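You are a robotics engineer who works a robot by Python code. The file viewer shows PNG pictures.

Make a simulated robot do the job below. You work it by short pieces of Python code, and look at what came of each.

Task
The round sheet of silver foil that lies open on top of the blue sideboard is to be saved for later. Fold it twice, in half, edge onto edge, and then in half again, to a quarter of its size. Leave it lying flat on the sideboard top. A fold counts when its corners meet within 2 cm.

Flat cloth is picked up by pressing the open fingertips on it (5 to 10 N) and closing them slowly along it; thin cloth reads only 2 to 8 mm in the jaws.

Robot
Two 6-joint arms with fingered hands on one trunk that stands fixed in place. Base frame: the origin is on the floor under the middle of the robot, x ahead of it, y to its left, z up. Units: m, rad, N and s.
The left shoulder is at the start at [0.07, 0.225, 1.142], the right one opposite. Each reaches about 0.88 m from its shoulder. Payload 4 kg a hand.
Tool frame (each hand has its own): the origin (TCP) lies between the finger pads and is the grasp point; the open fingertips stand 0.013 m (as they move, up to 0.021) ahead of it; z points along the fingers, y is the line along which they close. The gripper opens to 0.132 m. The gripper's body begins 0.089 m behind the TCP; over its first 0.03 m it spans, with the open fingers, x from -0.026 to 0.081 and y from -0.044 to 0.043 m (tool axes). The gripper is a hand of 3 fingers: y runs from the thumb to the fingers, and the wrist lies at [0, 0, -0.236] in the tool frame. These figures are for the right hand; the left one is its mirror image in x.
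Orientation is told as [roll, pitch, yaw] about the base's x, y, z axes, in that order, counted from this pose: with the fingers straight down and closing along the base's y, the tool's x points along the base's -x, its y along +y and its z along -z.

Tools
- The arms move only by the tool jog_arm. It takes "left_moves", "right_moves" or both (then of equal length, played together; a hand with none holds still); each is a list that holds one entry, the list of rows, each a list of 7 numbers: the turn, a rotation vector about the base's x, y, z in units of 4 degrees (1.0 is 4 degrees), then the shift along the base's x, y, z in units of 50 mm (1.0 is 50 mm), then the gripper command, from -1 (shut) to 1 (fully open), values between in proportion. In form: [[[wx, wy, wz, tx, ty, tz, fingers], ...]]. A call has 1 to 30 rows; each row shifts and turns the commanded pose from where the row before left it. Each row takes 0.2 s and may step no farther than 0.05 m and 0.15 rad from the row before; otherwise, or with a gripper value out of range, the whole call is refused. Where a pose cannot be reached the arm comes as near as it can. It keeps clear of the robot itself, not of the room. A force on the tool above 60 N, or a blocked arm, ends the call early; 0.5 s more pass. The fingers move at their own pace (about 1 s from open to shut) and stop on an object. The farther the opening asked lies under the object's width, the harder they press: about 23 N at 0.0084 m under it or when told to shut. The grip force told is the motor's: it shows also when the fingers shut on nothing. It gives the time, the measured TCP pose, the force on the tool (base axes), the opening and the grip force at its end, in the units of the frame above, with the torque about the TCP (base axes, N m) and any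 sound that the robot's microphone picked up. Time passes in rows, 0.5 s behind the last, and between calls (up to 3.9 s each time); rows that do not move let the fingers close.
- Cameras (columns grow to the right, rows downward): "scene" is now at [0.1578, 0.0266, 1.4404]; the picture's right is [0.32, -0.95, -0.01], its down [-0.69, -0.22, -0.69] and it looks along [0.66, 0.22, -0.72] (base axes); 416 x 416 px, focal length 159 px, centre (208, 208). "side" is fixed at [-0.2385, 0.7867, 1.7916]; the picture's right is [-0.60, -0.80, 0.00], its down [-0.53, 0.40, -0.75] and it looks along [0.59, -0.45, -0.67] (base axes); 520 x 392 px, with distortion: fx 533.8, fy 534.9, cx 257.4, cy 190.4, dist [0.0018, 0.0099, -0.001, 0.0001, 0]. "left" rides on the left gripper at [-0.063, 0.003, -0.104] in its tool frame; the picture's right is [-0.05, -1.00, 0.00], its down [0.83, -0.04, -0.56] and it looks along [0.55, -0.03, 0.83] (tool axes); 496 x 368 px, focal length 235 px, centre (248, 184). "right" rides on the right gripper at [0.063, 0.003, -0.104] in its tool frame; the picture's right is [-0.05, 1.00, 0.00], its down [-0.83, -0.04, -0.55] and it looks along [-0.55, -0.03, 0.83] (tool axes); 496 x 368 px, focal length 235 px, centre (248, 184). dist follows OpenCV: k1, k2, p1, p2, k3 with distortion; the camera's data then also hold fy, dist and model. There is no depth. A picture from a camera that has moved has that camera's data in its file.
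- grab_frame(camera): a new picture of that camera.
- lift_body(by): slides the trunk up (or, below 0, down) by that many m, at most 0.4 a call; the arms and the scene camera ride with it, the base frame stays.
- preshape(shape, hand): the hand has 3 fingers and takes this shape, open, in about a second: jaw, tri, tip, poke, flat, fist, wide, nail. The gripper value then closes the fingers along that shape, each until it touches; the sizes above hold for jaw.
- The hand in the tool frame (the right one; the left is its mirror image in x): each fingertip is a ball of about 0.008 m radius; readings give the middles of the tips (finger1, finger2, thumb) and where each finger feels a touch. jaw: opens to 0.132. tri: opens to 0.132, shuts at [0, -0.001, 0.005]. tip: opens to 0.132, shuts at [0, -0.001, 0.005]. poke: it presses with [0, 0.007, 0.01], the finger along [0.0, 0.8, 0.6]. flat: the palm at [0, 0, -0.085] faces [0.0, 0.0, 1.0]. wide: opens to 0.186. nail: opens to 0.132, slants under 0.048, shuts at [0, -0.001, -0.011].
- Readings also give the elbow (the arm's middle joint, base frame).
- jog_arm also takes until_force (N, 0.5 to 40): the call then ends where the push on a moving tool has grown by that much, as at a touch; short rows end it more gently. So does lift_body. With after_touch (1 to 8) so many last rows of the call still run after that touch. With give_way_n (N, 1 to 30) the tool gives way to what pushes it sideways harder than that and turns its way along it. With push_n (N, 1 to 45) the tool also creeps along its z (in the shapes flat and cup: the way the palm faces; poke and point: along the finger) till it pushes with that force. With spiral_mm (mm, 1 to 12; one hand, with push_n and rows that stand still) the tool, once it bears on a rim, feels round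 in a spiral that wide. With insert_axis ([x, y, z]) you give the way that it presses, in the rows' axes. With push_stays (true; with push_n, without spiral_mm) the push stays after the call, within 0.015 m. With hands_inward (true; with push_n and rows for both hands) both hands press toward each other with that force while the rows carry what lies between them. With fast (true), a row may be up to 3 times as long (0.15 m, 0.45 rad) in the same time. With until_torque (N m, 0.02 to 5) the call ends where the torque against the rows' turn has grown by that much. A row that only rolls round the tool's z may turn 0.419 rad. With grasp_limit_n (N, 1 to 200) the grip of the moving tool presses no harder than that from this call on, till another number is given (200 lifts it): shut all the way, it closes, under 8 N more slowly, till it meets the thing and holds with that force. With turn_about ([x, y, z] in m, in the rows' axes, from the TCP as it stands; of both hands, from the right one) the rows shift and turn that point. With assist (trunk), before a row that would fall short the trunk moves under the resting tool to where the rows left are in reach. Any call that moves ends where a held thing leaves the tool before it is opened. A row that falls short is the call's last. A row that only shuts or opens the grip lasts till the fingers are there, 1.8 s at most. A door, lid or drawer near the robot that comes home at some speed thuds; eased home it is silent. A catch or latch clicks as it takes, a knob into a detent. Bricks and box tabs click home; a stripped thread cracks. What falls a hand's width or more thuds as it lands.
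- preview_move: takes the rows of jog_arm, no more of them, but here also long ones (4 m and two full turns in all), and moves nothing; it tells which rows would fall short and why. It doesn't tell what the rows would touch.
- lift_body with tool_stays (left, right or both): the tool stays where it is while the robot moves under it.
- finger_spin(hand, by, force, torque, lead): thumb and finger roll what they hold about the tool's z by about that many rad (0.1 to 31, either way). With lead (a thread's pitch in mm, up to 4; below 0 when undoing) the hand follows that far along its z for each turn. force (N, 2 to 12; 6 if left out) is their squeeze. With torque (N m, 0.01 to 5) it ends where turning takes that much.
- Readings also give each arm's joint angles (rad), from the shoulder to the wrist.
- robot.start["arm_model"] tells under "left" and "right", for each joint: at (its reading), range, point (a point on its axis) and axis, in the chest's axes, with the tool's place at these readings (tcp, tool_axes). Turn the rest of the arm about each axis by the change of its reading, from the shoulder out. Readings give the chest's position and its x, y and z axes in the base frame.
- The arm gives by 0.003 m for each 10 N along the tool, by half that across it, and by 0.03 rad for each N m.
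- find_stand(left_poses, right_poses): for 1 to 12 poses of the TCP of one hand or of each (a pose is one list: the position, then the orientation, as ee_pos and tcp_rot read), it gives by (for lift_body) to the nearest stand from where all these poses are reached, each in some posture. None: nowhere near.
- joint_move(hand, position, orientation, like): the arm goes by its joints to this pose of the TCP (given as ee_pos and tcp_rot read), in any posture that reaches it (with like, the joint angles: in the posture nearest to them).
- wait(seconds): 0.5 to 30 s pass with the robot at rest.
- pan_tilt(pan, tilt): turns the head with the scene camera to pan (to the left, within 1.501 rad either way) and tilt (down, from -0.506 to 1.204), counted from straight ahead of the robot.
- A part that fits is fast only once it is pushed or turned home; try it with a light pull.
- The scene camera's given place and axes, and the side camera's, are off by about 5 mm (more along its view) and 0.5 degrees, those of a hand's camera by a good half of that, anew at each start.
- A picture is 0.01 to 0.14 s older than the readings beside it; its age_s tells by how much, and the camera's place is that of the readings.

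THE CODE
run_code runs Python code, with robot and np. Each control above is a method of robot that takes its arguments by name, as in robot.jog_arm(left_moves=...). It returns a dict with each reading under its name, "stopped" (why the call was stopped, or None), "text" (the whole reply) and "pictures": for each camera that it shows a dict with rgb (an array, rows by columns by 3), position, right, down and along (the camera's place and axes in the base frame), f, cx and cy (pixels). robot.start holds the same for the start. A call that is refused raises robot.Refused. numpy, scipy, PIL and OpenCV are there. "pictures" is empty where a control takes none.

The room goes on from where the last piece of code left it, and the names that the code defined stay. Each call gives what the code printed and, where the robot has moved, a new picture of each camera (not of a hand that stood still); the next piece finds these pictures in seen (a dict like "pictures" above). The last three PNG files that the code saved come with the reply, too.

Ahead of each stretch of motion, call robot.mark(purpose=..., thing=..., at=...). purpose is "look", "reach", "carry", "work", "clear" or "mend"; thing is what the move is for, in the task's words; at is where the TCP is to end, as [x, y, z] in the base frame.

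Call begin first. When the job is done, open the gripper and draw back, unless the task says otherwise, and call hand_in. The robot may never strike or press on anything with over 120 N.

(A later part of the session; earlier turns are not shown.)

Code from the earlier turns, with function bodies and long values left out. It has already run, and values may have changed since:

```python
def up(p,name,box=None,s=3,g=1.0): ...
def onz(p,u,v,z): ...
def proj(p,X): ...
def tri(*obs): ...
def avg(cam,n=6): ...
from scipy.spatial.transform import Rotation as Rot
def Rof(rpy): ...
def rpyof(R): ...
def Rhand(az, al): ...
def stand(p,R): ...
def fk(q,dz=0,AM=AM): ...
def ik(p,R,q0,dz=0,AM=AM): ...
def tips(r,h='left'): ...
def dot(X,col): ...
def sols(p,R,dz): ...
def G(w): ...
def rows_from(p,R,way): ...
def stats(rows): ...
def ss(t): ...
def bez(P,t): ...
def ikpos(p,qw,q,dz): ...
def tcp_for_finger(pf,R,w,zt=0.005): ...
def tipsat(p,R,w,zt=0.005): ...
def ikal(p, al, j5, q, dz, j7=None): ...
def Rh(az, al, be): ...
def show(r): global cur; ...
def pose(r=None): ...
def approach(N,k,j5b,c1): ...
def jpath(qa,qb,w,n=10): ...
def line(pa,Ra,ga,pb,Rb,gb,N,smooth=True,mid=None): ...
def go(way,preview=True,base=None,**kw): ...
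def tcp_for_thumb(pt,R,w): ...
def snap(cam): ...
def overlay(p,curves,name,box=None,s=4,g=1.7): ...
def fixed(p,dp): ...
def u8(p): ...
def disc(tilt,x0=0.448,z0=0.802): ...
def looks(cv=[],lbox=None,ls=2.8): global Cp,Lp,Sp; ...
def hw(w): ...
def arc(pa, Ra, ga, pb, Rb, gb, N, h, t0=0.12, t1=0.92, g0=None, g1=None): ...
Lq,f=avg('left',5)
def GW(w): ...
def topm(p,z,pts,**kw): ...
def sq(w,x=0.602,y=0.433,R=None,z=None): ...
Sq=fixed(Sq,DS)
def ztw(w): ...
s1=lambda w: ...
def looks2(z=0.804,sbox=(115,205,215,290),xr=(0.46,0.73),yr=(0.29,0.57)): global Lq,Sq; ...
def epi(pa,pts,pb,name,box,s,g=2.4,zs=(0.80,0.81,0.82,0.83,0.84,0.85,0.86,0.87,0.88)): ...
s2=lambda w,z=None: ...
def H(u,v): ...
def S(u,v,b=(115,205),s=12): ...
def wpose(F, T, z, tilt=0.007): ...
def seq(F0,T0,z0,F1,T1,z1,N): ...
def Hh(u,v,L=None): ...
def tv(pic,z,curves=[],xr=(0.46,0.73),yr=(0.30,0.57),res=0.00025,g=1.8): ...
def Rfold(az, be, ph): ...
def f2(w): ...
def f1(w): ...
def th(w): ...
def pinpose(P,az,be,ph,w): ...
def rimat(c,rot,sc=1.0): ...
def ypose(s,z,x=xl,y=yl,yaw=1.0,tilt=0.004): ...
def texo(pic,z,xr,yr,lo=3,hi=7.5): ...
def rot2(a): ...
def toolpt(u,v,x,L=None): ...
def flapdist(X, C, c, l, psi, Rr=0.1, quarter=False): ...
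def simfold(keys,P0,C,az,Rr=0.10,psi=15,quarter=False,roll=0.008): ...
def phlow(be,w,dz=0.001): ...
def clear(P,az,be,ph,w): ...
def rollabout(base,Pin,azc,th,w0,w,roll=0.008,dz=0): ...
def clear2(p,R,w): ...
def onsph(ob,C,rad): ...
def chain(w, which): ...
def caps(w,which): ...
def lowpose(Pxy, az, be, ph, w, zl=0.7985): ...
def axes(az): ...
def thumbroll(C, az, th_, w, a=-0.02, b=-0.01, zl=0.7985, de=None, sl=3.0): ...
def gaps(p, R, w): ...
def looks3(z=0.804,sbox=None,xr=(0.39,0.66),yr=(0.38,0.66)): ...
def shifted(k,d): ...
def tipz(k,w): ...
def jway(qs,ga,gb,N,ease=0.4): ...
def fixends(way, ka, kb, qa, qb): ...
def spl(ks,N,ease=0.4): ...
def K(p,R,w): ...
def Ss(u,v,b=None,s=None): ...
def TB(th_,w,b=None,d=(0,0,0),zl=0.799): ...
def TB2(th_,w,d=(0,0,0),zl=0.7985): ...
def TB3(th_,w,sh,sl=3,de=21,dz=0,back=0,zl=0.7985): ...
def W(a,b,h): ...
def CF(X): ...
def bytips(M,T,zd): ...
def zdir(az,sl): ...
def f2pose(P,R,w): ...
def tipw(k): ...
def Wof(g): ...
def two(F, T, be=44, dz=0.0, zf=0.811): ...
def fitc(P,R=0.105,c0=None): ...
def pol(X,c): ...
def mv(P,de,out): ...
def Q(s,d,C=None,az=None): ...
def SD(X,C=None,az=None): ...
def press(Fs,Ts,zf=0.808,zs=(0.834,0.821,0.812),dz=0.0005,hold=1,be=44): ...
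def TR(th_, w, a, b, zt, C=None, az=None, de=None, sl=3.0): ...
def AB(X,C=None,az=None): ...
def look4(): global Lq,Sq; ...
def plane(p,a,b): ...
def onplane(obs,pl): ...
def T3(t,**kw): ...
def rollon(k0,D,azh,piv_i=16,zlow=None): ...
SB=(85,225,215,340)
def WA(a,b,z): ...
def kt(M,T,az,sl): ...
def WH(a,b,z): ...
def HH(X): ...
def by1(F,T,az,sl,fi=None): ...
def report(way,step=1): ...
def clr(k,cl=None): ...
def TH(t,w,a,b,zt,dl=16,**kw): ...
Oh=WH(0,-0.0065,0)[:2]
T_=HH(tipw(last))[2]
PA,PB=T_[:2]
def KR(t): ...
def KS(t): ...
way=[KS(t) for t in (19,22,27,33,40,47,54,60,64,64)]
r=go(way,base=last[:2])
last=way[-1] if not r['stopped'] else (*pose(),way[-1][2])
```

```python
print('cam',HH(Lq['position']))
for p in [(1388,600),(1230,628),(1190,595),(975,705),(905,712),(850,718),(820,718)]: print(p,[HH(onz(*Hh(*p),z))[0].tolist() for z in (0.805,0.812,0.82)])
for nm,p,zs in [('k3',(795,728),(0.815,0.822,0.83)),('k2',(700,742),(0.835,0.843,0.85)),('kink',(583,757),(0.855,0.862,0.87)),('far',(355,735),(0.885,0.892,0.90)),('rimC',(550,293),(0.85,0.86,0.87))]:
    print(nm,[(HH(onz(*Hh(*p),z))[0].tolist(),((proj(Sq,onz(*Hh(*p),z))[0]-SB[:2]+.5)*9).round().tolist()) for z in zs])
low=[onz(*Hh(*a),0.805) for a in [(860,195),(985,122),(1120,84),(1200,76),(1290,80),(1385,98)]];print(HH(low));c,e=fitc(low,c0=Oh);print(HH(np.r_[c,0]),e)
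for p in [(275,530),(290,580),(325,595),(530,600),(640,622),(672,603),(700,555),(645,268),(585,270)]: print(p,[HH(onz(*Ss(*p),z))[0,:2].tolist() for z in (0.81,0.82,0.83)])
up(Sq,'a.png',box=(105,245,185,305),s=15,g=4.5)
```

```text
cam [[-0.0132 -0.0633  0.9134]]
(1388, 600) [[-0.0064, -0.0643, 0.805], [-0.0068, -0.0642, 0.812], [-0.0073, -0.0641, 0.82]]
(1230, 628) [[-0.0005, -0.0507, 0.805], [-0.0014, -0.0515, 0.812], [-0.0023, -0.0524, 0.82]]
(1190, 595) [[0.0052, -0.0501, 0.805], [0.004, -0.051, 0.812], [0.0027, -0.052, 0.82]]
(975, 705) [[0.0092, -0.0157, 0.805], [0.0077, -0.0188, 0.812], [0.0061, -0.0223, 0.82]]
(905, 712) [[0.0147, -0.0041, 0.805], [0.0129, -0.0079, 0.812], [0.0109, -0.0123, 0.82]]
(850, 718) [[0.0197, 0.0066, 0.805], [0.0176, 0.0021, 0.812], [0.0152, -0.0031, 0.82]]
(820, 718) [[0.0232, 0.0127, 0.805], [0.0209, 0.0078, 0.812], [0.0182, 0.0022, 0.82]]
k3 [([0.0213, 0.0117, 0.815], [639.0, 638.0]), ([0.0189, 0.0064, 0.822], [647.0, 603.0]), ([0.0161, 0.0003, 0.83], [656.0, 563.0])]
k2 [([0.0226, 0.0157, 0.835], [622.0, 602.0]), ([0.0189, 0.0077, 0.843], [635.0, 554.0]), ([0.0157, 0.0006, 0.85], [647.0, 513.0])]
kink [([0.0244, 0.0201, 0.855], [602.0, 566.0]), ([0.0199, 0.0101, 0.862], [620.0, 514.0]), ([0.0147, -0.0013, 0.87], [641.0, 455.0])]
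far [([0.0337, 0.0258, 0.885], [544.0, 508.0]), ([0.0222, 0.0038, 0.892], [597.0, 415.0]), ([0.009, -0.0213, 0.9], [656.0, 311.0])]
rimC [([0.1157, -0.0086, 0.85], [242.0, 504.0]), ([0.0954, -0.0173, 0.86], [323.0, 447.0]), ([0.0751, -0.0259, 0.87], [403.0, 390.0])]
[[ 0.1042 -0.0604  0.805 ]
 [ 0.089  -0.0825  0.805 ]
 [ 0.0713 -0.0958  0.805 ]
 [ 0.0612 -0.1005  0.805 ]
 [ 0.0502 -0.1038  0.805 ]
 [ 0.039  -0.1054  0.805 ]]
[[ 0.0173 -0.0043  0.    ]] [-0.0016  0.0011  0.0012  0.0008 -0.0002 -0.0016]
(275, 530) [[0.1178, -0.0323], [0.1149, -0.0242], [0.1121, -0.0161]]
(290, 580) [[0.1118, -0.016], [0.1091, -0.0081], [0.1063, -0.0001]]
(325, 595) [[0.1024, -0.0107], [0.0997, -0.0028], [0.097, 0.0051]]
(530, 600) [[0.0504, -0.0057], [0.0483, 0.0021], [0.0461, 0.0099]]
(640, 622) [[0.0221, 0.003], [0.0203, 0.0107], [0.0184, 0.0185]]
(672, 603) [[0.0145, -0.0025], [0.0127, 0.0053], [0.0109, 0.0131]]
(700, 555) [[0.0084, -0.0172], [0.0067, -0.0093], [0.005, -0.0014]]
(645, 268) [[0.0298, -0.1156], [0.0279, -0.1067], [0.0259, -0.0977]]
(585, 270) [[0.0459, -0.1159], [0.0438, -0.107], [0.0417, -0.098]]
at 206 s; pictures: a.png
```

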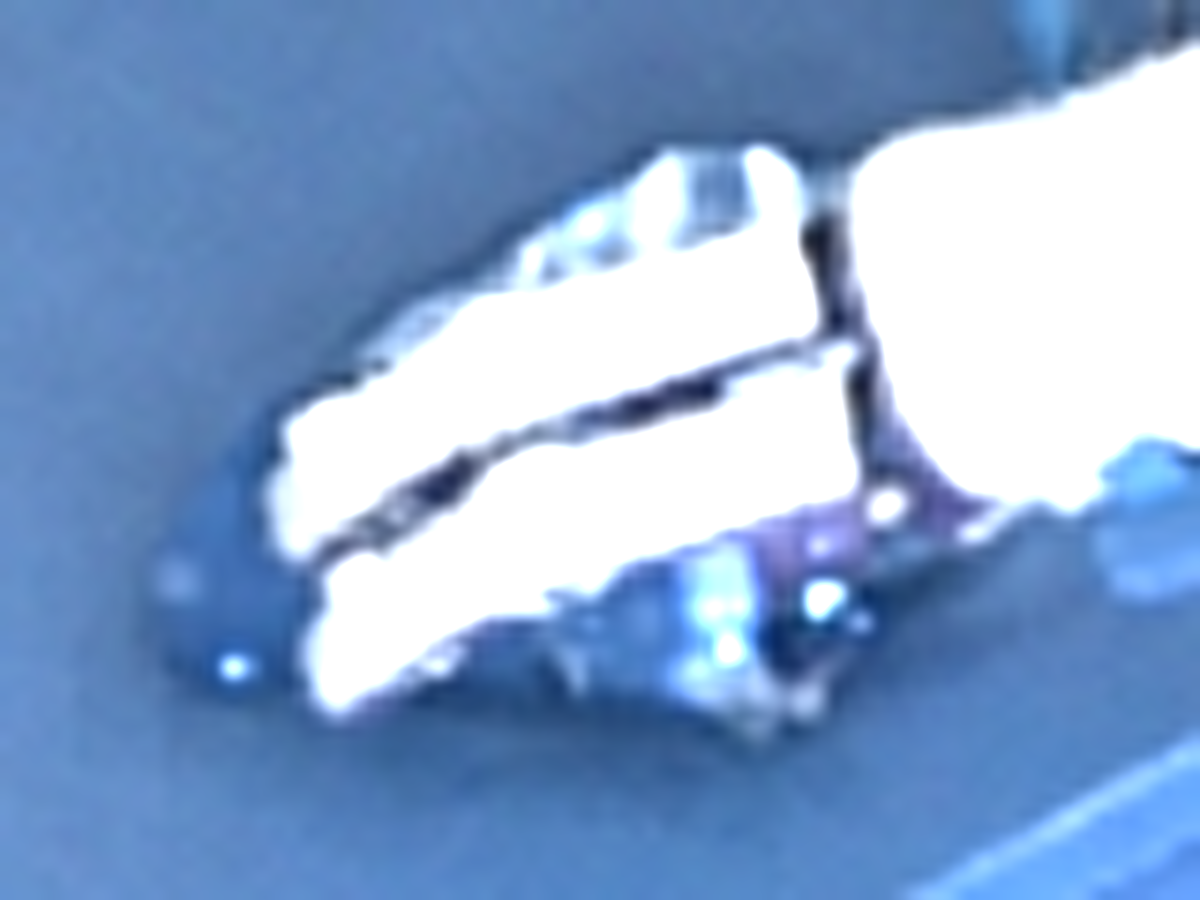

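```python
Oh=WH(0.013,-0.0065,0)[:2];azh=37.5
def by2(F,T,slope,fi=None):
    # finger tip at F, thumb tip at T, the thumb's line sloping down by slope (deg), pointing forward
    fi=fi or f1;Fw=WH(*F);Tw=WH(*T);d=Fw-Tw;L=np.linalg.norm(d);w=np.sqrt(L*L-0.012**2)-0.017
    k0=by1(F,T,azh+10,15,fi);ch=chain(w,'t');t=ch[0,:3]-ch[2,:3];t/=np.linalg.norm(t);c,l=axes(azh)
    best=None
    for ang in np.arange(-70,70,0.25):
        R=Rot.from_rotvec(d/L*np.radians(ang)).as_matrix()@k0[1];tw=R@t
        e=abs(-tw[2]-np.sin(np.radians(slope)))+0.02*(1-tw@c)
        if best is None or e<best[0]: best=(e,R)
    R=best[1];return Tw-R@th(w),R,GW(w)
report([last])
seq=[((0.058,0.040,0.852),(0.042,-0.003,0.818),10),((0.054,0.050,0.845),(0.044,-0.013,0.822),14),((0.052,0.048,0.838),(0.045,-0.016,0.810),17),
     ((0.053,0.034,0.846),(0.045,-0.017,0.810),16),((0.056,0.018,0.857),(0.045,-0.019,0.810),14),((0.062,0.002,0.863),(0.045,-0.021,0.810),12),((0.069,-0.014,0.863),(0.045,-0.023,0.810),9),((0.074,-0.03,0.860),(0.045,-0.025,0.810),7)]
report([by2(*s) for s in seq])
```

```text
0.039 [[0.061, 0.024, 0.858], [0.048, 0.042, 0.847], [0.043, -0.002, 0.81]] kn [-0.002, -0.031, 0.816] palm [-0.02, -0.024, 0.882] cam [-0.007, -0.064, 0.911] [1.6  0.42 0.   1.56 0.61 1.07 0.51] 0.0 ([0.05, 0.039, 0.015, 0.03, 0.071, 0.065], 0.085)
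0.039 [[0.058, 0.04, 0.852], [0.05, 0.052, 0.833], [0.042, -0.003, 0.818]] kn [-0.008, -0.022, 0.828] palm [-0.033, 0.016, 0.88] cam [-0.03, -0.008, 0.924] [1.53 0.61 0.   1.61 0.02 1.25 1.11] 0.0 ([0.044, 0.025, 0.024, 0.028, 0.093, 0.071], 0.174)
0.05 [[0.054, 0.05, 0.845], [0.046, 0.055, 0.823], [0.044, -0.013, 0.822]] kn [-0.005, -0.03, 0.835] palm [-0.037, 0.019, 0.873] cam [-0.036, 0.01, 0.922] [1.46 0.57 0.   1.56 0.04 1.33 1.45] 0.0 ([0.037, 0.015, 0.03, 0.026, 0.099, 0.062], 0.174)
0.052 [[0.052, 0.048, 0.838], [0.042, 0.054, 0.817], [0.045, -0.016, 0.81]] kn [-0.002, -0.038, 0.826] palm [-0.033, 0.006, 0.87] cam [-0.027, -0.007, 0.918] [1.5  0.52 0.   1.57 0.22 1.22 1.35] 0.0 ([0.03, 0.009, 0.022, 0.022, 0.092, 0.055], 0.147)
0.045 [[0.053, 0.034, 0.846], [0.04, 0.043, 0.828], [0.045, -0.017, 0.81]] kn [0.002, -0.046, 0.826] palm [-0.026, -0.016, 0.881] cam [-0.012, -0.037, 0.924] [1.59 0.45 0.   1.58 0.46 1.08 1.05] 0.0 ([0.038, 0.02, 0.023, 0.029, 0.092, 0.062], 0.104)
0.043 [[0.056, 0.018, 0.857], [0.036, 0.028, 0.848], [0.045, -0.019, 0.81]] kn [0.017, -0.063, 0.824] palm [0.005, -0.059, 0.892] cam [0.037, -0.088, 0.919] [1.62 0.27 0.   1.31 1.4  0.88 0.14] 0.0 ([0.05, 0.04, 0.024, 0.044, 0.08, 0.083], 0.026)
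0.042 [[0.062, 0.002, 0.863], [0.043, 0.016, 0.857], [0.045, -0.021, 0.81]] kn [0.012, -0.063, 0.815] palm [0.002, -0.074, 0.882] cam [0.03, -0.112, 0.9] [ 1.54  0.21  0.    1.24  1.39  1.01 -0.04] 0.0 ([0.056, 0.05, 0.014, 0.035, 0.06, 0.066], 0.003)
0.041 [[0.069, -0.014, 0.863], [0.061, 0.008, 0.858], [0.045, -0.023, 0.81]] kn [-0.006, -0.041, 0.812] palm [-0.022, -0.047, 0.879] cam [-0.02, -0.094, 0.896] [1.57 0.39 0.   1.55 0.5  1.14 0.26] 0.0 ([0.056, 0.05, 0.011, 0.03, 0.056, 0.06], 0.083)
0.04 [[0.074, -0.03, 0.86], [0.077, -0.007, 0.855], [0.045, -0.025, 0.81]] kn [-0.008, -0.016, 0.816] palm [-0.02, -0.014, 0.884] cam [-0.039, -0.057, 0.902] [ 1.63  0.71  0.    1.59 -0.31  1.04  0.24] 0.0 ([0.053, 0.047, 0.016, 0.038, 0.062, 0.078], 0.145)
at 206 s; pictures: none, as the robot has not moved
```

```python
def by3(F,T,hd):
    # finger1's tip at F, thumb's tip at T, the thumb's line heading hd (deg) left of the fold line
    Fw=WH(*F);Tw=WH(*T);d=Fw-Tw;L=np.linalg.norm(d);w=np.sqrt(L*L-0.012**2)-0.017
    k0=by1(F,T,azh+10,15);ch=chain(w,'t');t=ch[0,:3]-ch[2,:3];t/=np.linalg.norm(t)
    an=np.arange(-70,70,0.1);Rs=Rot.from_rotvec(np.outer(np.radians(an),d/L)).as_matrix()@k0[1];tw=Rs@t
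    R=Rs[np.abs(np.degrees(np.arctan2(tw[:,1],tw[:,0]))-azh-hd).argmin()];return Tw-R@th(w),R,GW(w)
seq=[((0.059,0.040,0.852),(0.042,-0.003,0.818),24),((0.056,0.050,0.846),(0.044,-0.013,0.822),19),((0.055,0.048,0.839),(0.045,-0.016,0.810),20),
     ((0.057,0.034,0.847),(0.045,-0.017,0.810),24),((0.061,0.018,0.857),(0.045,-0.019,0.810),28),((0.066,0.002,0.863),(0.045,-0.021,0.810),31),((0.071,-0.014,0.863),(0.044,-0.023,0.811),32),((0.073,-0.03,0.860),(0.043,-0.025,0.812),32),((0.073,-0.042,0.855),(0.042,-0.026,0.814),30)]
report([by3(*s) for s in seq])
```

```text
0.039 [[0.059, 0.04, 0.852], [0.049, 0.052, 0.834], [0.042, -0.003, 0.818]] kn [-0.006, -0.024, 0.831] palm [-0.029, 0.012, 0.885] cam [-0.022, -0.012, 0.929] [1.59 0.62 0.   1.64 0.07 1.16 1.04] 0.0 ([0.044, 0.026, 0.028, 0.034, 0.096, 0.076], 0.164)
0.05 [[0.056, 0.05, 0.846], [0.048, 0.055, 0.824], [0.044, -0.013, 0.822]] kn [-0.006, -0.029, 0.836] palm [-0.035, 0.02, 0.875] cam [-0.033, 0.01, 0.924] [1.48 0.59 0.   1.57 0.01 1.31 1.43] 0.0 ([0.038, 0.016, 0.031, 0.028, 0.1, 0.065], 0.178)
0.053 [[0.055, 0.048, 0.839], [0.048, 0.055, 0.817], [0.045, -0.016, 0.81]] kn [-0.005, -0.033, 0.822] palm [-0.036, 0.014, 0.862] cam [-0.036, 0.0, 0.911] [1.42 0.53 0.   1.51 0.11 1.33 1.39] 0.0 ([0.031, 0.009, 0.016, 0.013, 0.085, 0.051], 0.167)
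0.046 [[0.057, 0.034, 0.847], [0.048, 0.045, 0.827], [0.045, -0.017, 0.81]] kn [-0.004, -0.038, 0.82] palm [-0.033, -0.001, 0.871] cam [-0.03, -0.023, 0.916] [1.49 0.51 0.   1.56 0.19 1.26 1.15] 0.0 ([0.039, 0.02, 0.016, 0.017, 0.084, 0.053], 0.147)
0.044 [[0.061, 0.018, 0.857], [0.05, 0.034, 0.842], [0.045, -0.019, 0.81]] kn [-0.002, -0.043, 0.818] palm [-0.026, -0.024, 0.88] cam [-0.018, -0.058, 0.916] [1.57 0.45 0.   1.58 0.41 1.15 0.78] 0.0 ([0.05, 0.035, 0.016, 0.025, 0.079, 0.059], 0.107)
0.043 [[0.066, 0.002, 0.863], [0.054, 0.021, 0.854], [0.045, -0.021, 0.81]] kn [-0.001, -0.048, 0.816] palm [-0.018, -0.047, 0.883] cam [-0.005, -0.089, 0.907] [1.59 0.35 0.   1.52 0.69 1.07 0.39] 0.0 ([0.056, 0.047, 0.015, 0.032, 0.067, 0.064], 0.062)
0.041 [[0.071, -0.014, 0.863], [0.058, 0.006, 0.861], [0.044, -0.023, 0.811]] kn [-0.002, -0.051, 0.815] palm [-0.01, -0.067, 0.882] cam [0.004, -0.114, 0.894] [ 1.59  0.28  0.    1.44  0.94  1.02 -0.  ] 0.0 ([0.056, 0.053, 0.015, 0.039, 0.054, 0.067], 0.027)
0.039 [[0.073, -0.03, 0.86], [0.06, -0.01, 0.864], [0.043, -0.025, 0.812]] kn [-0.003, -0.054, 0.811] palm [-0.007, -0.086, 0.872] cam [0.008, -0.134, 0.87] [ 1.51  0.2   0.    1.28  1.18  1.07 -0.38] 0.0 ([0.053, 0.057, 0.01, 0.029, 0.028, 0.055], -0.006)
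0.035 [[0.073, -0.042, 0.855], [0.061, -0.024, 0.864], [0.042, -0.026, 0.814]] kn [-0.004, -0.053, 0.808] palm [-0.006, -0.099, 0.859] cam [0.007, -0.146, 0.844] [ 1.41  0.14  0.    1.11  1.32  1.18 -0.69] 0.0 ([0.048, 0.057, 0.005, 0.014, 0.001, 0.038], -0.026)
at 206 s; pictures: none, as the robot has not moved
```

```python
ks=[last]+[by3(*s) for s in [((0.059,0.040,0.853),(0.042,-0.003,0.818),24),((0.057,0.051,0.847),(0.044,-0.013,0.823),20),((0.056,0.050,0.841),(0.045,-0.016,0.811),21)]]
way=spl(ks,8,ease=0.25);kp=way[-1]
way+=[shifted(kp,(0,0,-0.006))]+[shifted(kp,(0,0,-0.010))]*3
print(stats(rows_from(*last[:2],way)))
robot.mark(purpose='mend',thing='middle line of the silver foil (firmer pin)',at=[round(float(x),3) for x in kp[0]])
r=go(way,base=last[:2]);last=way[-1] if not r['stopped'] else (*pose(),way[-1][2])
print(HH(tips(cur)));look4()
```

```text
n 12 max turn 0.171 max step 0.0097
Traceback (most recent call last):
  File "code167", line 6, in <module>
    r=go(way,base=last[:2]);last=way[-1] if not r['stopped'] else (*pose(),way[-1][2])
  File "code22", line 14, in go
    r=robot.jog_arm(left_moves=[rows],**kw);show(r);return r
Refused: row 5 steps farther than a row can; nothing moved
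at 206 s; pictures: scene, side
```

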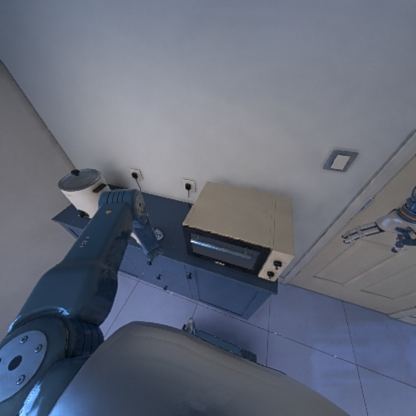

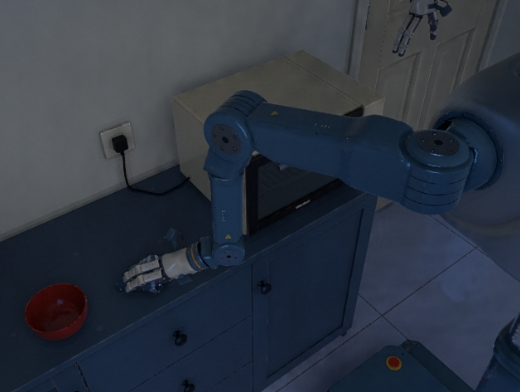

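```python
way=spl(ks,10,ease=0.2);kp=way[-1];report([kp])
way+=[shifted(kp,(0,0,-0.006))]+[shifted(kp,(0,0,-0.010))]*3
print(stats(rows_from(*last[:2],way)))
r=go(way,base=last[:2]);last=way[-1] if not r['stopped'] else (*pose(),way[-1][2])
print(HH(tips(cur)));look4()
```

```text
0.055 [[0.056, 0.05, 0.841], [0.047, 0.057, 0.82], [0.045, -0.016, 0.811]] kn [-0.004, -0.034, 0.826] palm [-0.033, 0.012, 0.87] cam [-0.028, -0.002, 0.918] [1.49 0.55 0.   1.56 0.12 1.25 1.34] 0.0 ([0.033, 0.012, 0.022, 0.021, 0.091, 0.058], 0.162)
n 14 max turn 0.132 max step 0.0083
stopped: None
time 209.2; ee_pos [0.5298, 0.552, 0.8192]; tcp_rot [0.597, -1.11, 0.03]; wrist_force [0.8, -0.5, 14.1]; torque [-0.36, -0.4, 0.01]; width 0.0536; grasp_force 0.0; fingertips [[-0.0119, 0.0349, 0.005], [0.0123, 0.0364, 0.0053], [0.0008, -0.0355, 0.0039]]; joint angles [1.454, 0.539, 0.0, 1.522, 0.115, 1.25, 1.382]; chest position [0.0232, -0.0013, 1.2915]
tips [[0.5203, 0.5834, 0.8367], [0.5089, 0.5845, 0.8153], [0.551, 0.5255, 0.8082]]
  > left_mean force: [0.58, -1.03, 13.9]
  > left_touch: [-, -, [0.0053, -0.0377, 0.0149]]
  > left joints allow a turn about the tool's z of: [4.363, -1.571]
[[ 0.0567  0.0502  0.8367]
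 [ 0.0483  0.058   0.8153]
 [ 0.0458 -0.0145  0.8082]]
at 209 s; pictures: scene, left, side, b.png, c.png
```

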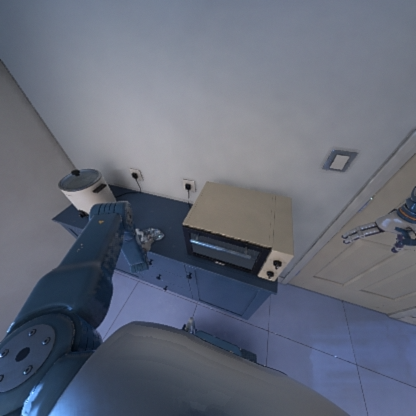

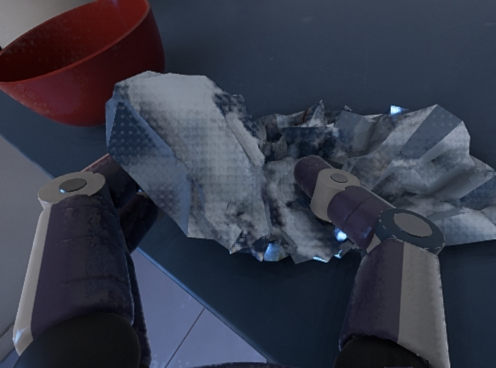

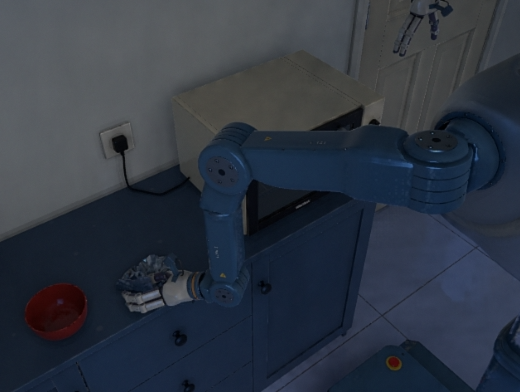

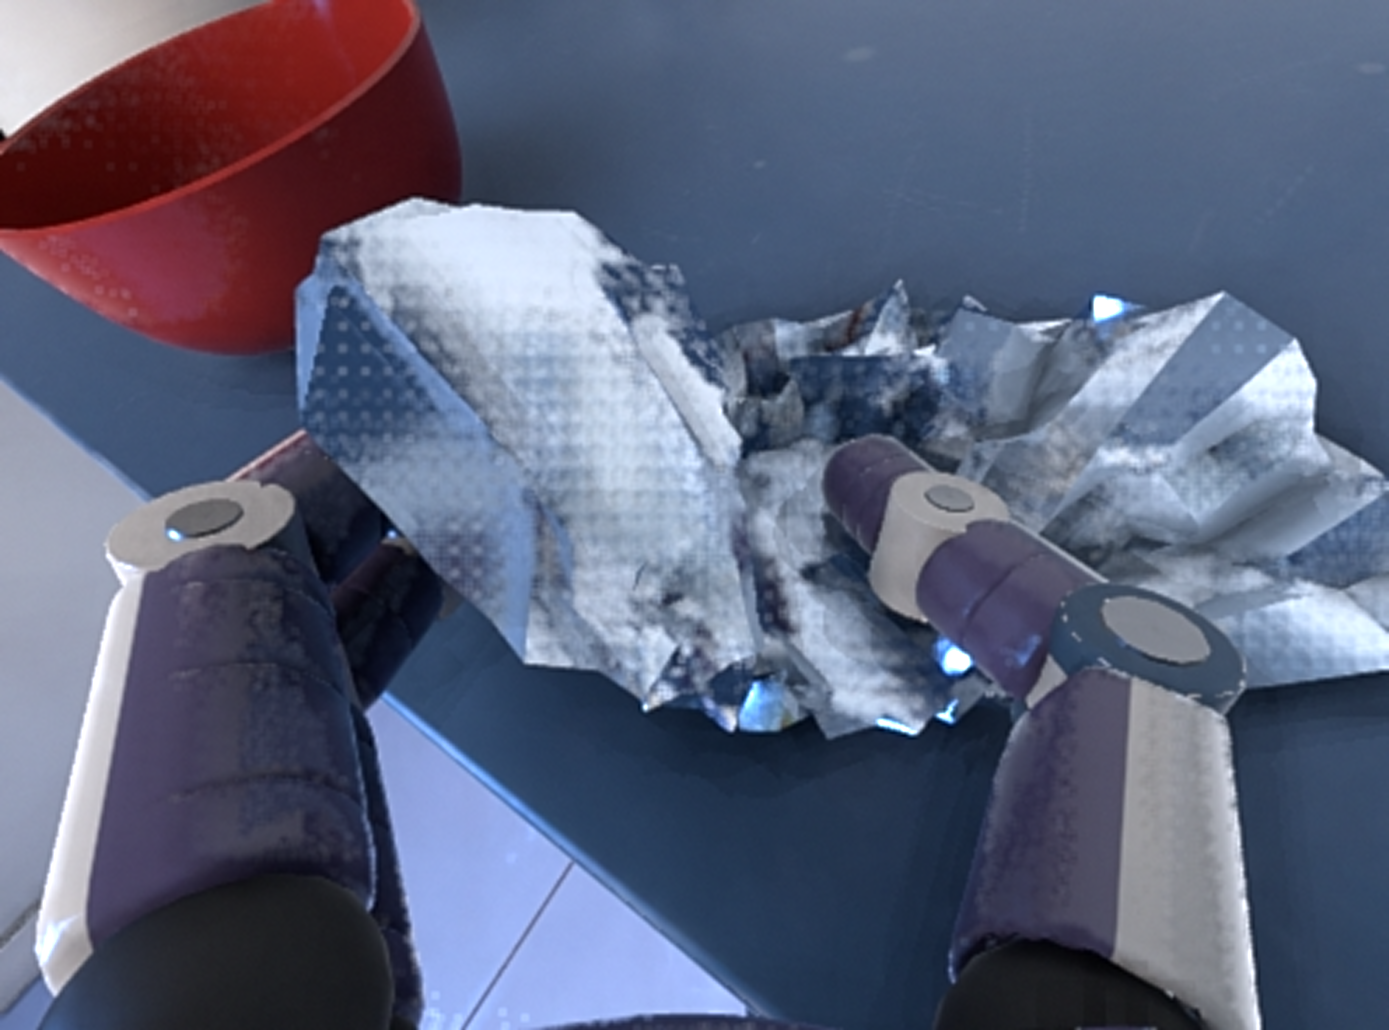

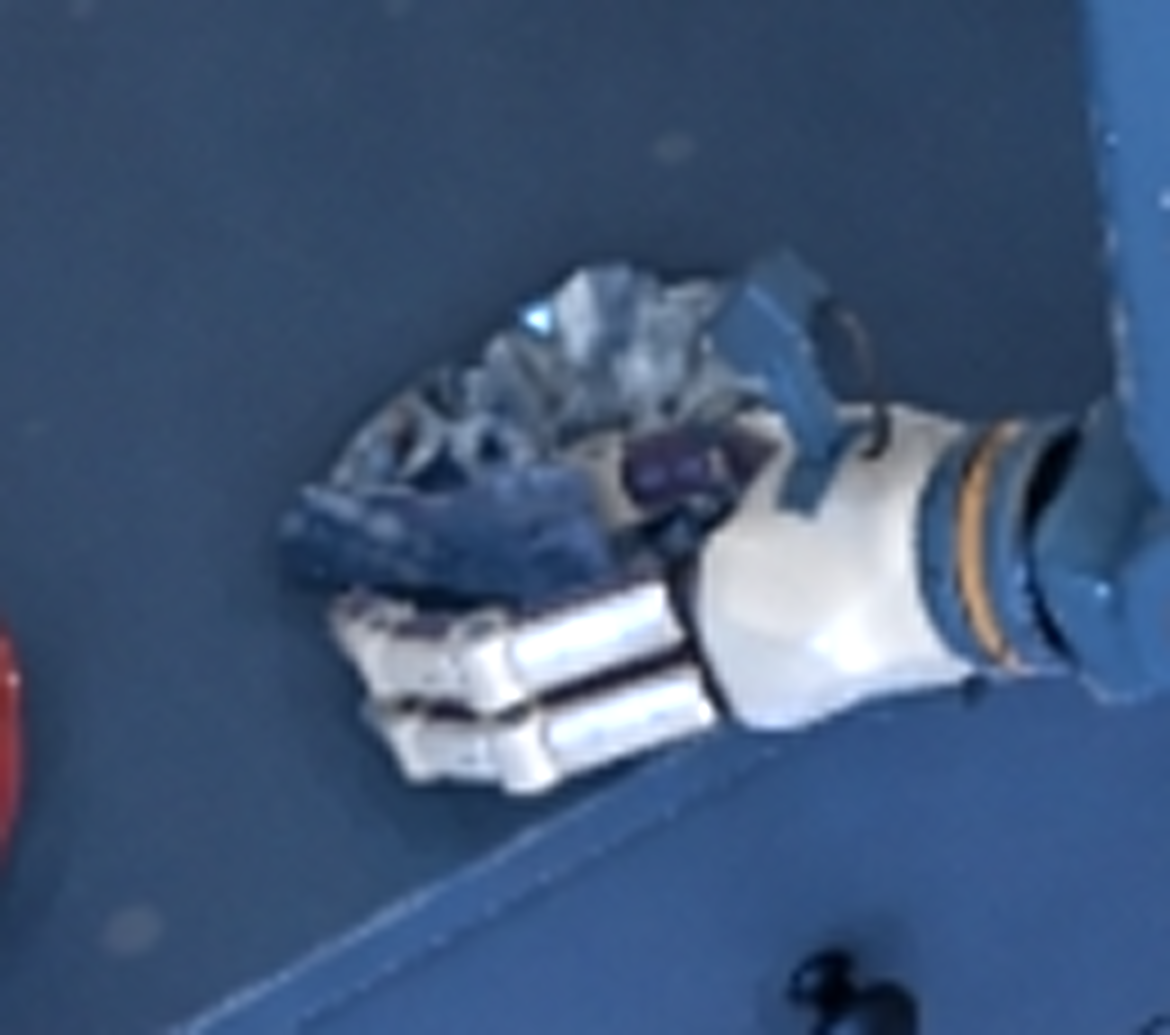

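```python
for nm,a,b in [('far',(300,420),(578,468)),('228',(1224,292),(605,265)),('hl',(1106,308),(540,318)),('kink',(525,662),(612,555))]:
    X,e=tri(Hh(*a),Ss(*b));print(nm,np.round(e,4),HH(X))
for p in [(1388,672),(1240,688),(950,722),(918,735),(830,738),(770,732)]: print(p,[HH(onz(*Hh(*p),z))[0,:2].tolist() for z in (0.805,0.812,0.82)])
for nm,p,zs in [('k3',(735,732),(0.815,0.822,0.83)),('k2',(645,712),(0.835,0.843,0.85)),('rimC',(575,213),(0.85,0.86,0.87))]:
    print(nm,[(HH(onz(*Hh(*p),z))[0].tolist()) for z in zs])
print([HH(onz(*Ss(285,580),z))[0].tolist() for z in (0.805,0.81,0.82)])
def gyaw(k,de,P): 
    Z=Rot.from_euler('z',de,degrees=True).as_matrix();return P+Z@(k[0]-P),Z@k[1],k[2]
seq=[((0.056,0.050,0.841),(0.045,-0.016,0.811),21),((0.057,0.033,0.848),(0.045,-0.017,0.811),24),((0.060,0.017,0.858),(0.045,-0.019,0.811),27),((0.065,0.001,0.864),(0.045,-0.021,0.811),28),((0.071,-0.015,0.864),(0.044,-0.023,0.8115),28),((0.074,-0.031,0.861),(0.043,-0.025,0.8125),27)]
ks=[gyaw(by3(*s),-de,WH(0.045,-0.02,0.81)) for s,de in zip(seq,(0,1,3,6,9,12))]
report(ks)
```

```text
far [0.0018 0.0018] [[0.0014 0.0297 0.8912]]
228 [0.003 0.003] [[ 0.0464 -0.067   0.8422]]
hl [0.001 0.001] [[ 0.0622 -0.059   0.8279]]
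kink [0.0013 0.0013] [[-0.0025  0.0288  0.8595]]
(1388, 672) [[0.0011, -0.0794], [-0.0008, -0.0742], [-0.003, -0.0683]]
(1240, 688) [[0.0013, -0.0599], [-0.0007, -0.0559], [-0.0029, -0.0514]]
(950, 722) [[0.0011, -0.018], [-0.0008, -0.0167], [-0.003, -0.0153]]
(918, 735) [[-0.0003, -0.0127], [-0.0021, -0.0118], [-0.0043, -0.0107]]
(830, 738) [[0.0008, 0.0008], [-0.0011, 0.0009], [-0.0033, 0.001]]
(770, 732) [[0.0028, 0.0103], [0.0008, 0.0098], [-0.0016, 0.0092]]
k3 [[0.0005, 0.0148, 0.815], [-0.0016, 0.0139, 0.822], [-0.004, 0.0129, 0.83]]
k2 [[-0.0017, 0.0234, 0.835], [-0.0045, 0.0212, 0.843], [-0.0069, 0.0194, 0.85]]
rimC [[0.0904, 0.032, 0.85], [0.0719, 0.0274, 0.86], [0.0534, 0.0227, 0.87]]
[[0.1004, 0.0202, 0.805], [0.0978, 0.0235, 0.81], [0.0926, 0.0301, 0.82]]
0.055 [[0.056, 0.05, 0.841], [0.047, 0.057, 0.82], [0.045, -0.016, 0.811]] kn [-0.004, -0.034, 0.826] palm [-0.033, 0.012, 0.87] cam [-0.028, -0.002, 0.918] [1.49 0.55 0.   1.56 0.12 1.25 1.34] 0.0 ([0.033, 0.012, 0.022, 0.021, 0.091, 0.058], 0.162)
0.045 [[0.058, 0.033, 0.848], [0.05, 0.044, 0.828], [0.045, -0.017, 0.811]] kn [-0.004, -0.037, 0.82] palm [-0.033, 0.0, 0.871] cam [-0.03, -0.023, 0.916] [1.49 0.52 0.   1.56 0.16 1.27 1.15] 0.0 ([0.04, 0.021, 0.017, 0.017, 0.085, 0.055], 0.151)
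0.043 [[0.062, 0.016, 0.858], [0.053, 0.032, 0.843], [0.045, -0.019, 0.811]] kn [-0.004, -0.04, 0.817] palm [-0.028, -0.019, 0.878] cam [-0.024, -0.054, 0.915] [1.55 0.47 0.   1.58 0.31 1.2  0.8 ] 0.0 ([0.05, 0.035, 0.015, 0.023, 0.077, 0.058], 0.123)
0.043 [[0.067, -0.001, 0.864], [0.058, 0.019, 0.855], [0.045, -0.021, 0.811]] kn [-0.005, -0.041, 0.815] palm [-0.024, -0.036, 0.882] cam [-0.019, -0.08, 0.906] [1.58 0.43 0.   1.58 0.43 1.15 0.46] 0.0 ([0.057, 0.047, 0.014, 0.029, 0.066, 0.062], 0.097)
0.041 [[0.072, -0.019, 0.864], [0.064, 0.003, 0.861], [0.044, -0.023, 0.812]] kn [-0.007, -0.04, 0.816] palm [-0.02, -0.052, 0.882] cam [-0.017, -0.101, 0.895] [1.61 0.38 0.   1.56 0.56 1.08 0.11] 0.0 ([0.057, 0.054, 0.015, 0.038, 0.056, 0.067], 0.073)
0.04 [[0.071, -0.037, 0.861], [0.065, -0.014, 0.865], [0.042, -0.024, 0.812]] kn [-0.01, -0.039, 0.814] palm [-0.021, -0.067, 0.876] cam [-0.022, -0.117, 0.875] [ 1.58  0.32  0.    1.51  0.68  1.1  -0.19] 0.0 ([0.054, 0.057, 0.013, 0.034, 0.034, 0.062], 0.051)
at 209 s; pictures: none, as the robot has not moved
```

```python
def interp_seq(seq,des,u):
    i=min(int(u),len(seq)-2);f=u-i;a,b=seq[i],seq[i+1]
    F=np.array(a[0])*(1-f)+np.array(b[0])*f;T=np.array(a[1])*(1-f)+np.array(b[1])*f
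    return gyaw(by3(F,T,a[2]*(1-f)+b[2]*f),-(des[i]*(1-f)+des[i+1]*f),WH(0.045,-0.02,0.81))
des=(0,1,3,6,9,12)
way=[shifted(interp_seq(seq,des,u),(0,0,-0.0078)) for u in (0.15,0.5,0.9,1.3,1.65,2.0,2.35,2.7,3.0,3.2)]
print(stats(rows_from(*last[:2],way)))
robot.mark(purpose='work',thing='second fold of the silver foil',at=[round(float(x),3) for x in ks[-1][0]])
r=go(way,base=last[:2]);last=way[-1] if not r['stopped'] else (*pose(),way[-1][2])
print(HH(tips(cur)));look4()
```

```text
n 10 max turn 0.110 max step 0.0041
stopped: None
time 211.7; ee_pos [0.552, 0.5345, 0.8353]; tcp_rot [1.088, -0.358, -0.523]; wrist_force [0.7, 2.4, 11.7]; torque [-0.18, 0.01, 0.03]; width 0.0422; grasp_force 0.0; fingertips [[-0.0114, 0.0285, 0.0053], [0.0115, 0.0293, 0.0049], [-0.0002, -0.0292, 0.0042]]; joint angles [1.573, 0.428, 0.0, 1.552, 0.438, 1.115, 0.405]; chest position [0.0228, -0.0013, 1.2915]
tips [[0.5633, 0.5487, 0.8606], [0.5444, 0.5596, 0.8534], [0.5557, 0.521, 0.8093]]
  > left_touch: [-, -, [0.0045, -0.0373, 0.007]]
  > left joints allow a turn about the tool's z of: [3.316, -2.618]
[[ 0.0697 -0.0035  0.8606]
 [ 0.0613  0.0166  0.8534]
 [ 0.0468 -0.0208  0.8093]]
at 212 s; pictures: scene, left, side, b.png, c.png
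```

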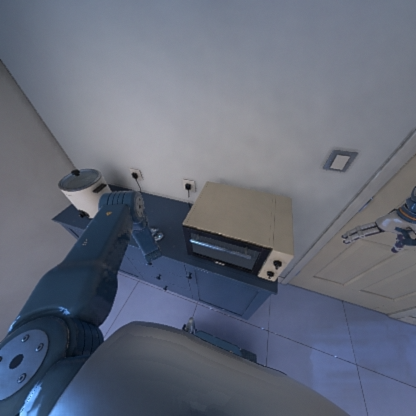

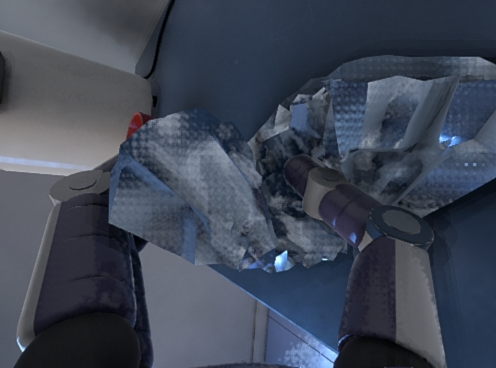

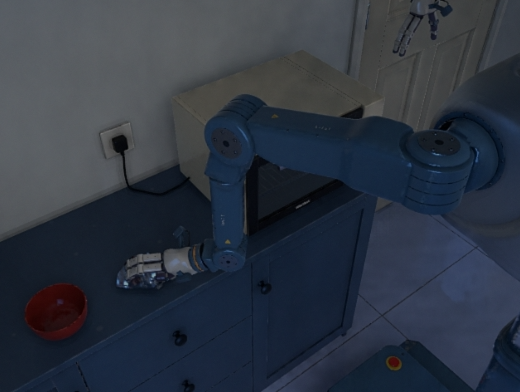

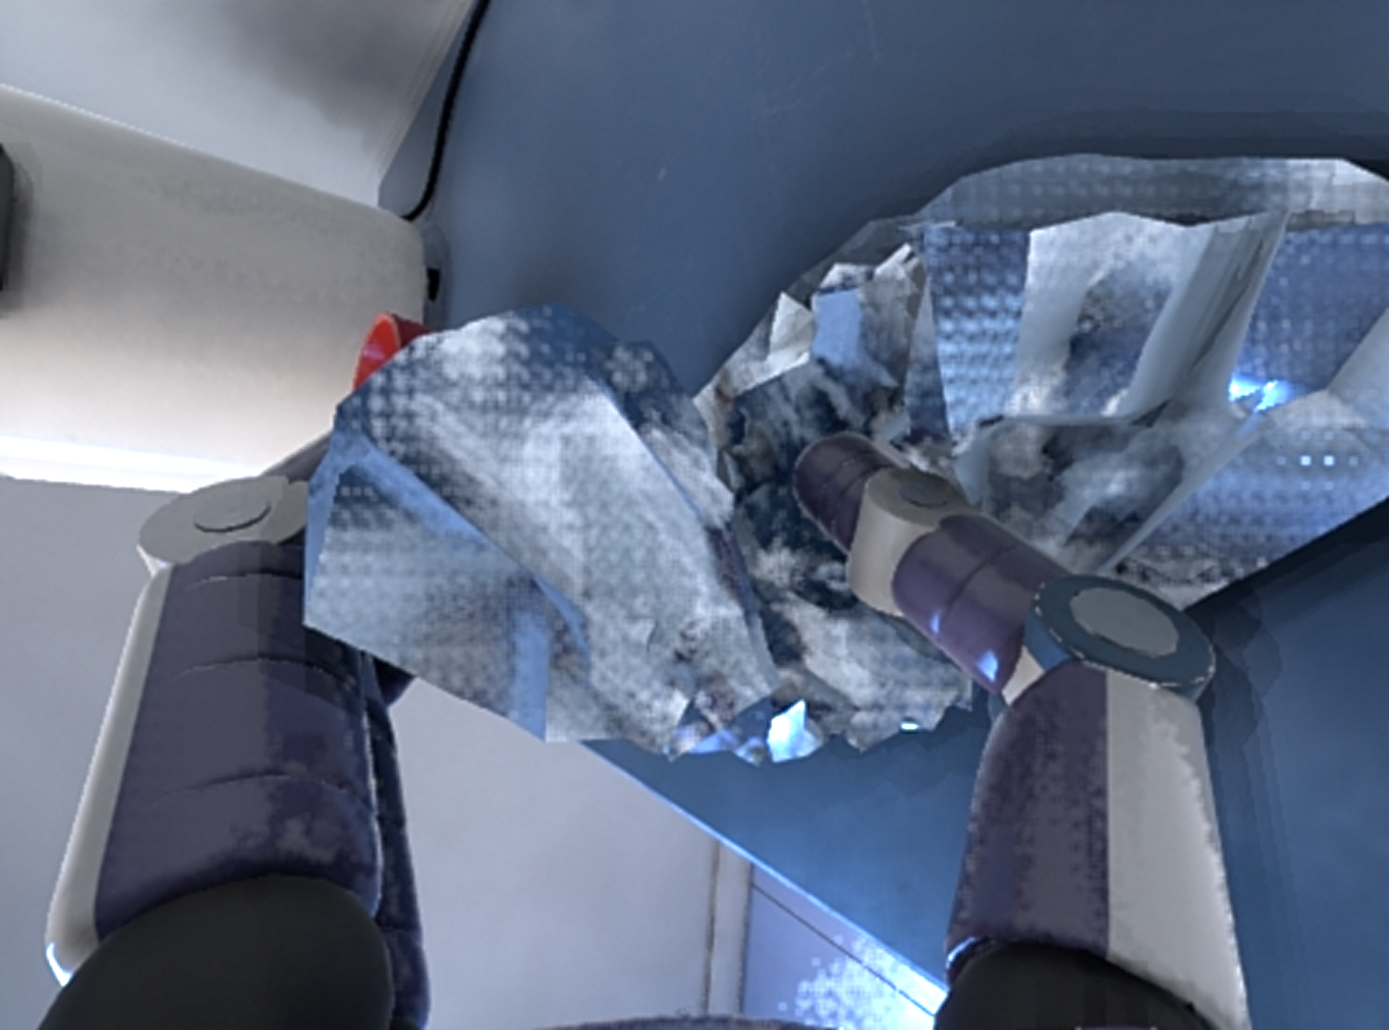

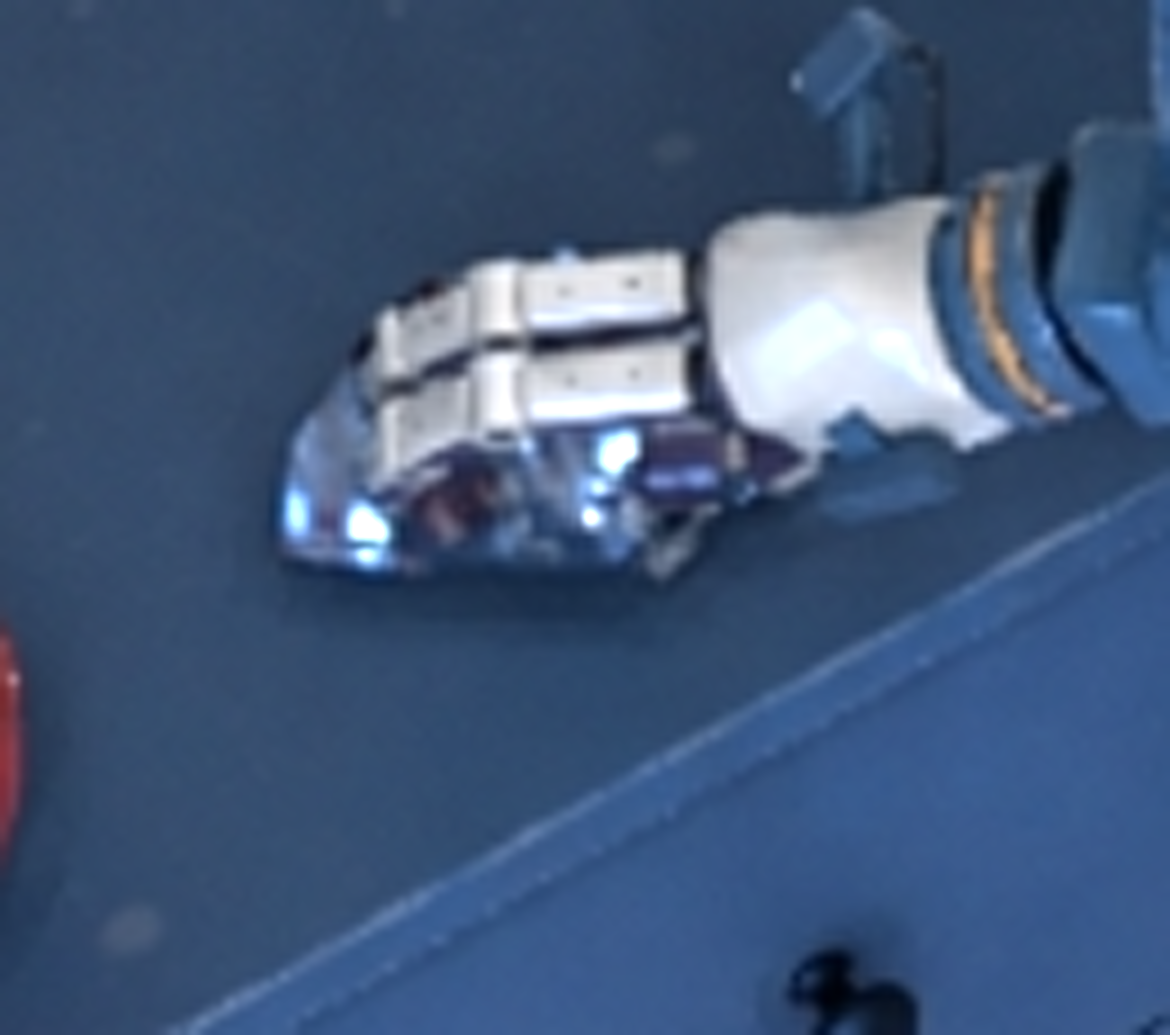

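```python
print('cam',HH(Lq['position']))
for nm,a,b in [('tooth',(862,752),(660,582)),('k3',(755,767),(650,560)),('k3b',(755,767),(640,545)),('k2',(668,760),(643,490))]:
    X,e=tri(Hh(*a),Ss(*b));print(nm,np.round(e,4),HH(X))
for p in [(1388,495),(1190,607),(970,712),(935,730),(862,752)]: print(p,[HH(onz(*Hh(*p),z))[0].tolist() for z in (0.805,0.812,0.82)])
for nm,p,zs in [('k3',(755,767),(0.825,0.832,0.84)),('k2',(668,760),(0.843,0.85,0.857)),('kink',(547,742),(0.862,0.868,0.874)),('far',(305,622),(0.885,0.89,0.895)),('rimC',(550,305),(0.85,0.86,0.87))]:
    print(nm,[(HH(onz(*Hh(*p),z))[0].tolist(),((proj(Sq,onz(*Hh(*p),z))[0]-SB[:2]+.5)*9).round().tolist()) for z in zs])
low=[onz(*Hh(*a),0.806) for a in [(870,222),(965,177),(1090,153),(1340,158)]];print(HH(low));c,e=fitc(low,c0=Oh);print(HH(np.r_[c,0]),e)
for p in [(283,555),(370,572),(500,565),(620,565)]: print(p,[HH(onz(*Ss(*p),z))[0,:2].tolist() for z in (0.81,0.82,0.83)])
```

```text
cam [[-0.0167 -0.0796  0.9055]]
tooth [0.0012 0.0012] [[0.0031 0.0011 0.813 ]]
k3 [0.0011 0.0011] [[0.0031 0.0074 0.8308]]
k3b [0.0007 0.0007] [[0.0043 0.0056 0.8331]]
k2 [0.0011 0.0011] [[0.0047 0.0015 0.8509]]
(1388, 495) [[0.0005, -0.0748, 0.805], [-0.0007, -0.0751, 0.812], [-0.0021, -0.0755, 0.82]]
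(1190, 607) [[-0.0003, -0.0526, 0.805], [-0.0015, -0.0544, 0.812], [-0.0028, -0.0566, 0.82]]
(970, 712) [[0.0008, -0.017, 0.805], [-0.0004, -0.0213, 0.812], [-0.0018, -0.0263, 0.82]]
(935, 730) [[0.0009, -0.0093, 0.805], [-0.0003, -0.0142, 0.812], [-0.0017, -0.0198, 0.82]]
(862, 752) [[0.0034, 0.0076, 0.805], [0.002, 0.0015, 0.812], [0.0004, -0.0054, 0.82]]
k3 [([0.0059, 0.0148, 0.825], [627.0, 594.0]), ([0.0039, 0.0066, 0.832], [644.0, 552.0]), ([0.0017, -0.0028, 0.84], [663.0, 505.0])]
k2 [([0.0092, 0.014, 0.843], [607.0, 543.0]), ([0.0063, 0.0035, 0.85], [631.0, 495.0]), ([0.0034, -0.007, 0.857], [655.0, 448.0])]
kink [([0.0154, 0.0166, 0.862], [569.0, 497.0]), ([0.0109, 0.0033, 0.868], [604.0, 444.0]), ([0.0065, -0.01, 0.874], [639.0, 392.0])]
far [([0.0867, 0.1068, 0.885], [108.0, 668.0]), ([0.0615, 0.0613, 0.89], [293.0, 526.0]), ([0.0363, 0.0159, 0.895], [471.0, 390.0])]
rimC [([0.1091, 0.0018, 0.85], [256.0, 405.0]), ([0.0864, -0.0129, 0.86], [357.0, 354.0]), ([0.0638, -0.0276, 0.87], [459.0, 303.0])]
[[ 0.0893 -0.0501  0.806 ]
 [ 0.0772 -0.067   0.806 ]
 [ 0.0607 -0.0804  0.806 ]
 [ 0.034  -0.0944  0.806 ]]
[[0.0001 0.005  0.    ]] [-0.0002  0.0004 -0.0003  0.    ]
(283, 555) [[0.1019, 0.0164], [0.0966, 0.0231], [0.0914, 0.0298]]
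(370, 572) [[0.0781, 0.0155], [0.0731, 0.0222], [0.068, 0.0289]]
(500, 565) [[0.0471, 0.0048], [0.0424, 0.0115], [0.0377, 0.0183]]
(620, 565) [[0.0176, -0.0033], [0.0132, 0.0036], [0.0088, 0.0104]]
at 212 s; pictures: none, as the robot has not moved
```

```python
seq[4]=((0.070,-0.015,0.864),(0.045,-0.023,0.8115),28);seq[5]=((0.072,-0.031,0.861),(0.044,-0.025,0.813),27)
way=[shifted(interp_seq(seq,des,u),(0,0,z)) for u,z in ((3.4,-0.0075),(3.7,-0.007),(4.0,-0.0062),(4.3,-0.0055),(4.6,-0.005),(4.85,-0.0046),(5.0,-0.0044))]
report(way[2::2]);print(stats(rows_from(*last[:2],way)))
r=go(way,base=last[:2]);last=way[-1] if not r['stopped'] else (*pose(),way[-1][2])
print(HH(tips(cur)));look4()
```

```text
0.04 [[0.07, -0.019, 0.858], [0.063, 0.004, 0.854], [0.044, -0.023, 0.805]] kn [-0.006, -0.04, 0.808] palm [-0.021, -0.052, 0.874] cam [-0.018, -0.1, 0.887] [1.57 0.37 0.   1.53 0.55 1.11 0.15] 0.0 ([0.05, 0.047, 0.007, 0.029, 0.048, 0.057], 0.075)
0.038 [[0.07, -0.029, 0.857], [0.063, -0.006, 0.858], [0.044, -0.024, 0.807]] kn [-0.008, -0.04, 0.808] palm [-0.022, -0.06, 0.872] cam [-0.022, -0.11, 0.877] [ 1.56  0.33  0.    1.51  0.62  1.12 -0.02] 0.0 ([0.05, 0.05, 0.007, 0.031, 0.039, 0.055], 0.062)
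0.038 [[0.069, -0.036, 0.857], [0.063, -0.013, 0.86], [0.043, -0.025, 0.809]] kn [-0.009, -0.039, 0.807] palm [-0.023, -0.066, 0.869] cam [-0.024, -0.117, 0.868] [ 1.54  0.3   0.    1.48  0.68  1.14 -0.15] 0.0 ([0.049, 0.052, 0.006, 0.026, 0.028, 0.052], 0.052)
n 7 max turn 0.084 max step 0.0033
stopped: None
time 213.7; ee_pos [0.5637, 0.5199, 0.8413]; tcp_rot [1.159, 0.122, -0.647]; wrist_force [2.9, 0.9, 12.2]; torque [-0.46, 0.28, 0.11]; width 0.0372; grasp_force 0.0; fingertips [[-0.0128, 0.0268, 0.0058], [0.0124, 0.0273, 0.0051], [0.0001, -0.027, 0.0042]]; joint angles [1.555, 0.312, 0.0, 1.489, 0.672, 1.115, -0.155]; chest position [0.0245, -0.0013, 1.291]
tips [[0.5857, 0.5234, 0.8618], [0.5655, 0.5381, 0.8656], [0.5569, 0.5163, 0.8151]]
  > left_touch: [-, -, [-0.0012, -0.0626, -0.0398]]
  > left joints allow a turn about the tool's z of: [2.793, -3.142]
[[ 0.072  -0.0372  0.8618]
 [ 0.065  -0.0133  0.8656]
 [ 0.0449 -0.0252  0.8151]]
at 214 s; pictures: scene, left, side, b.png, c.png
```

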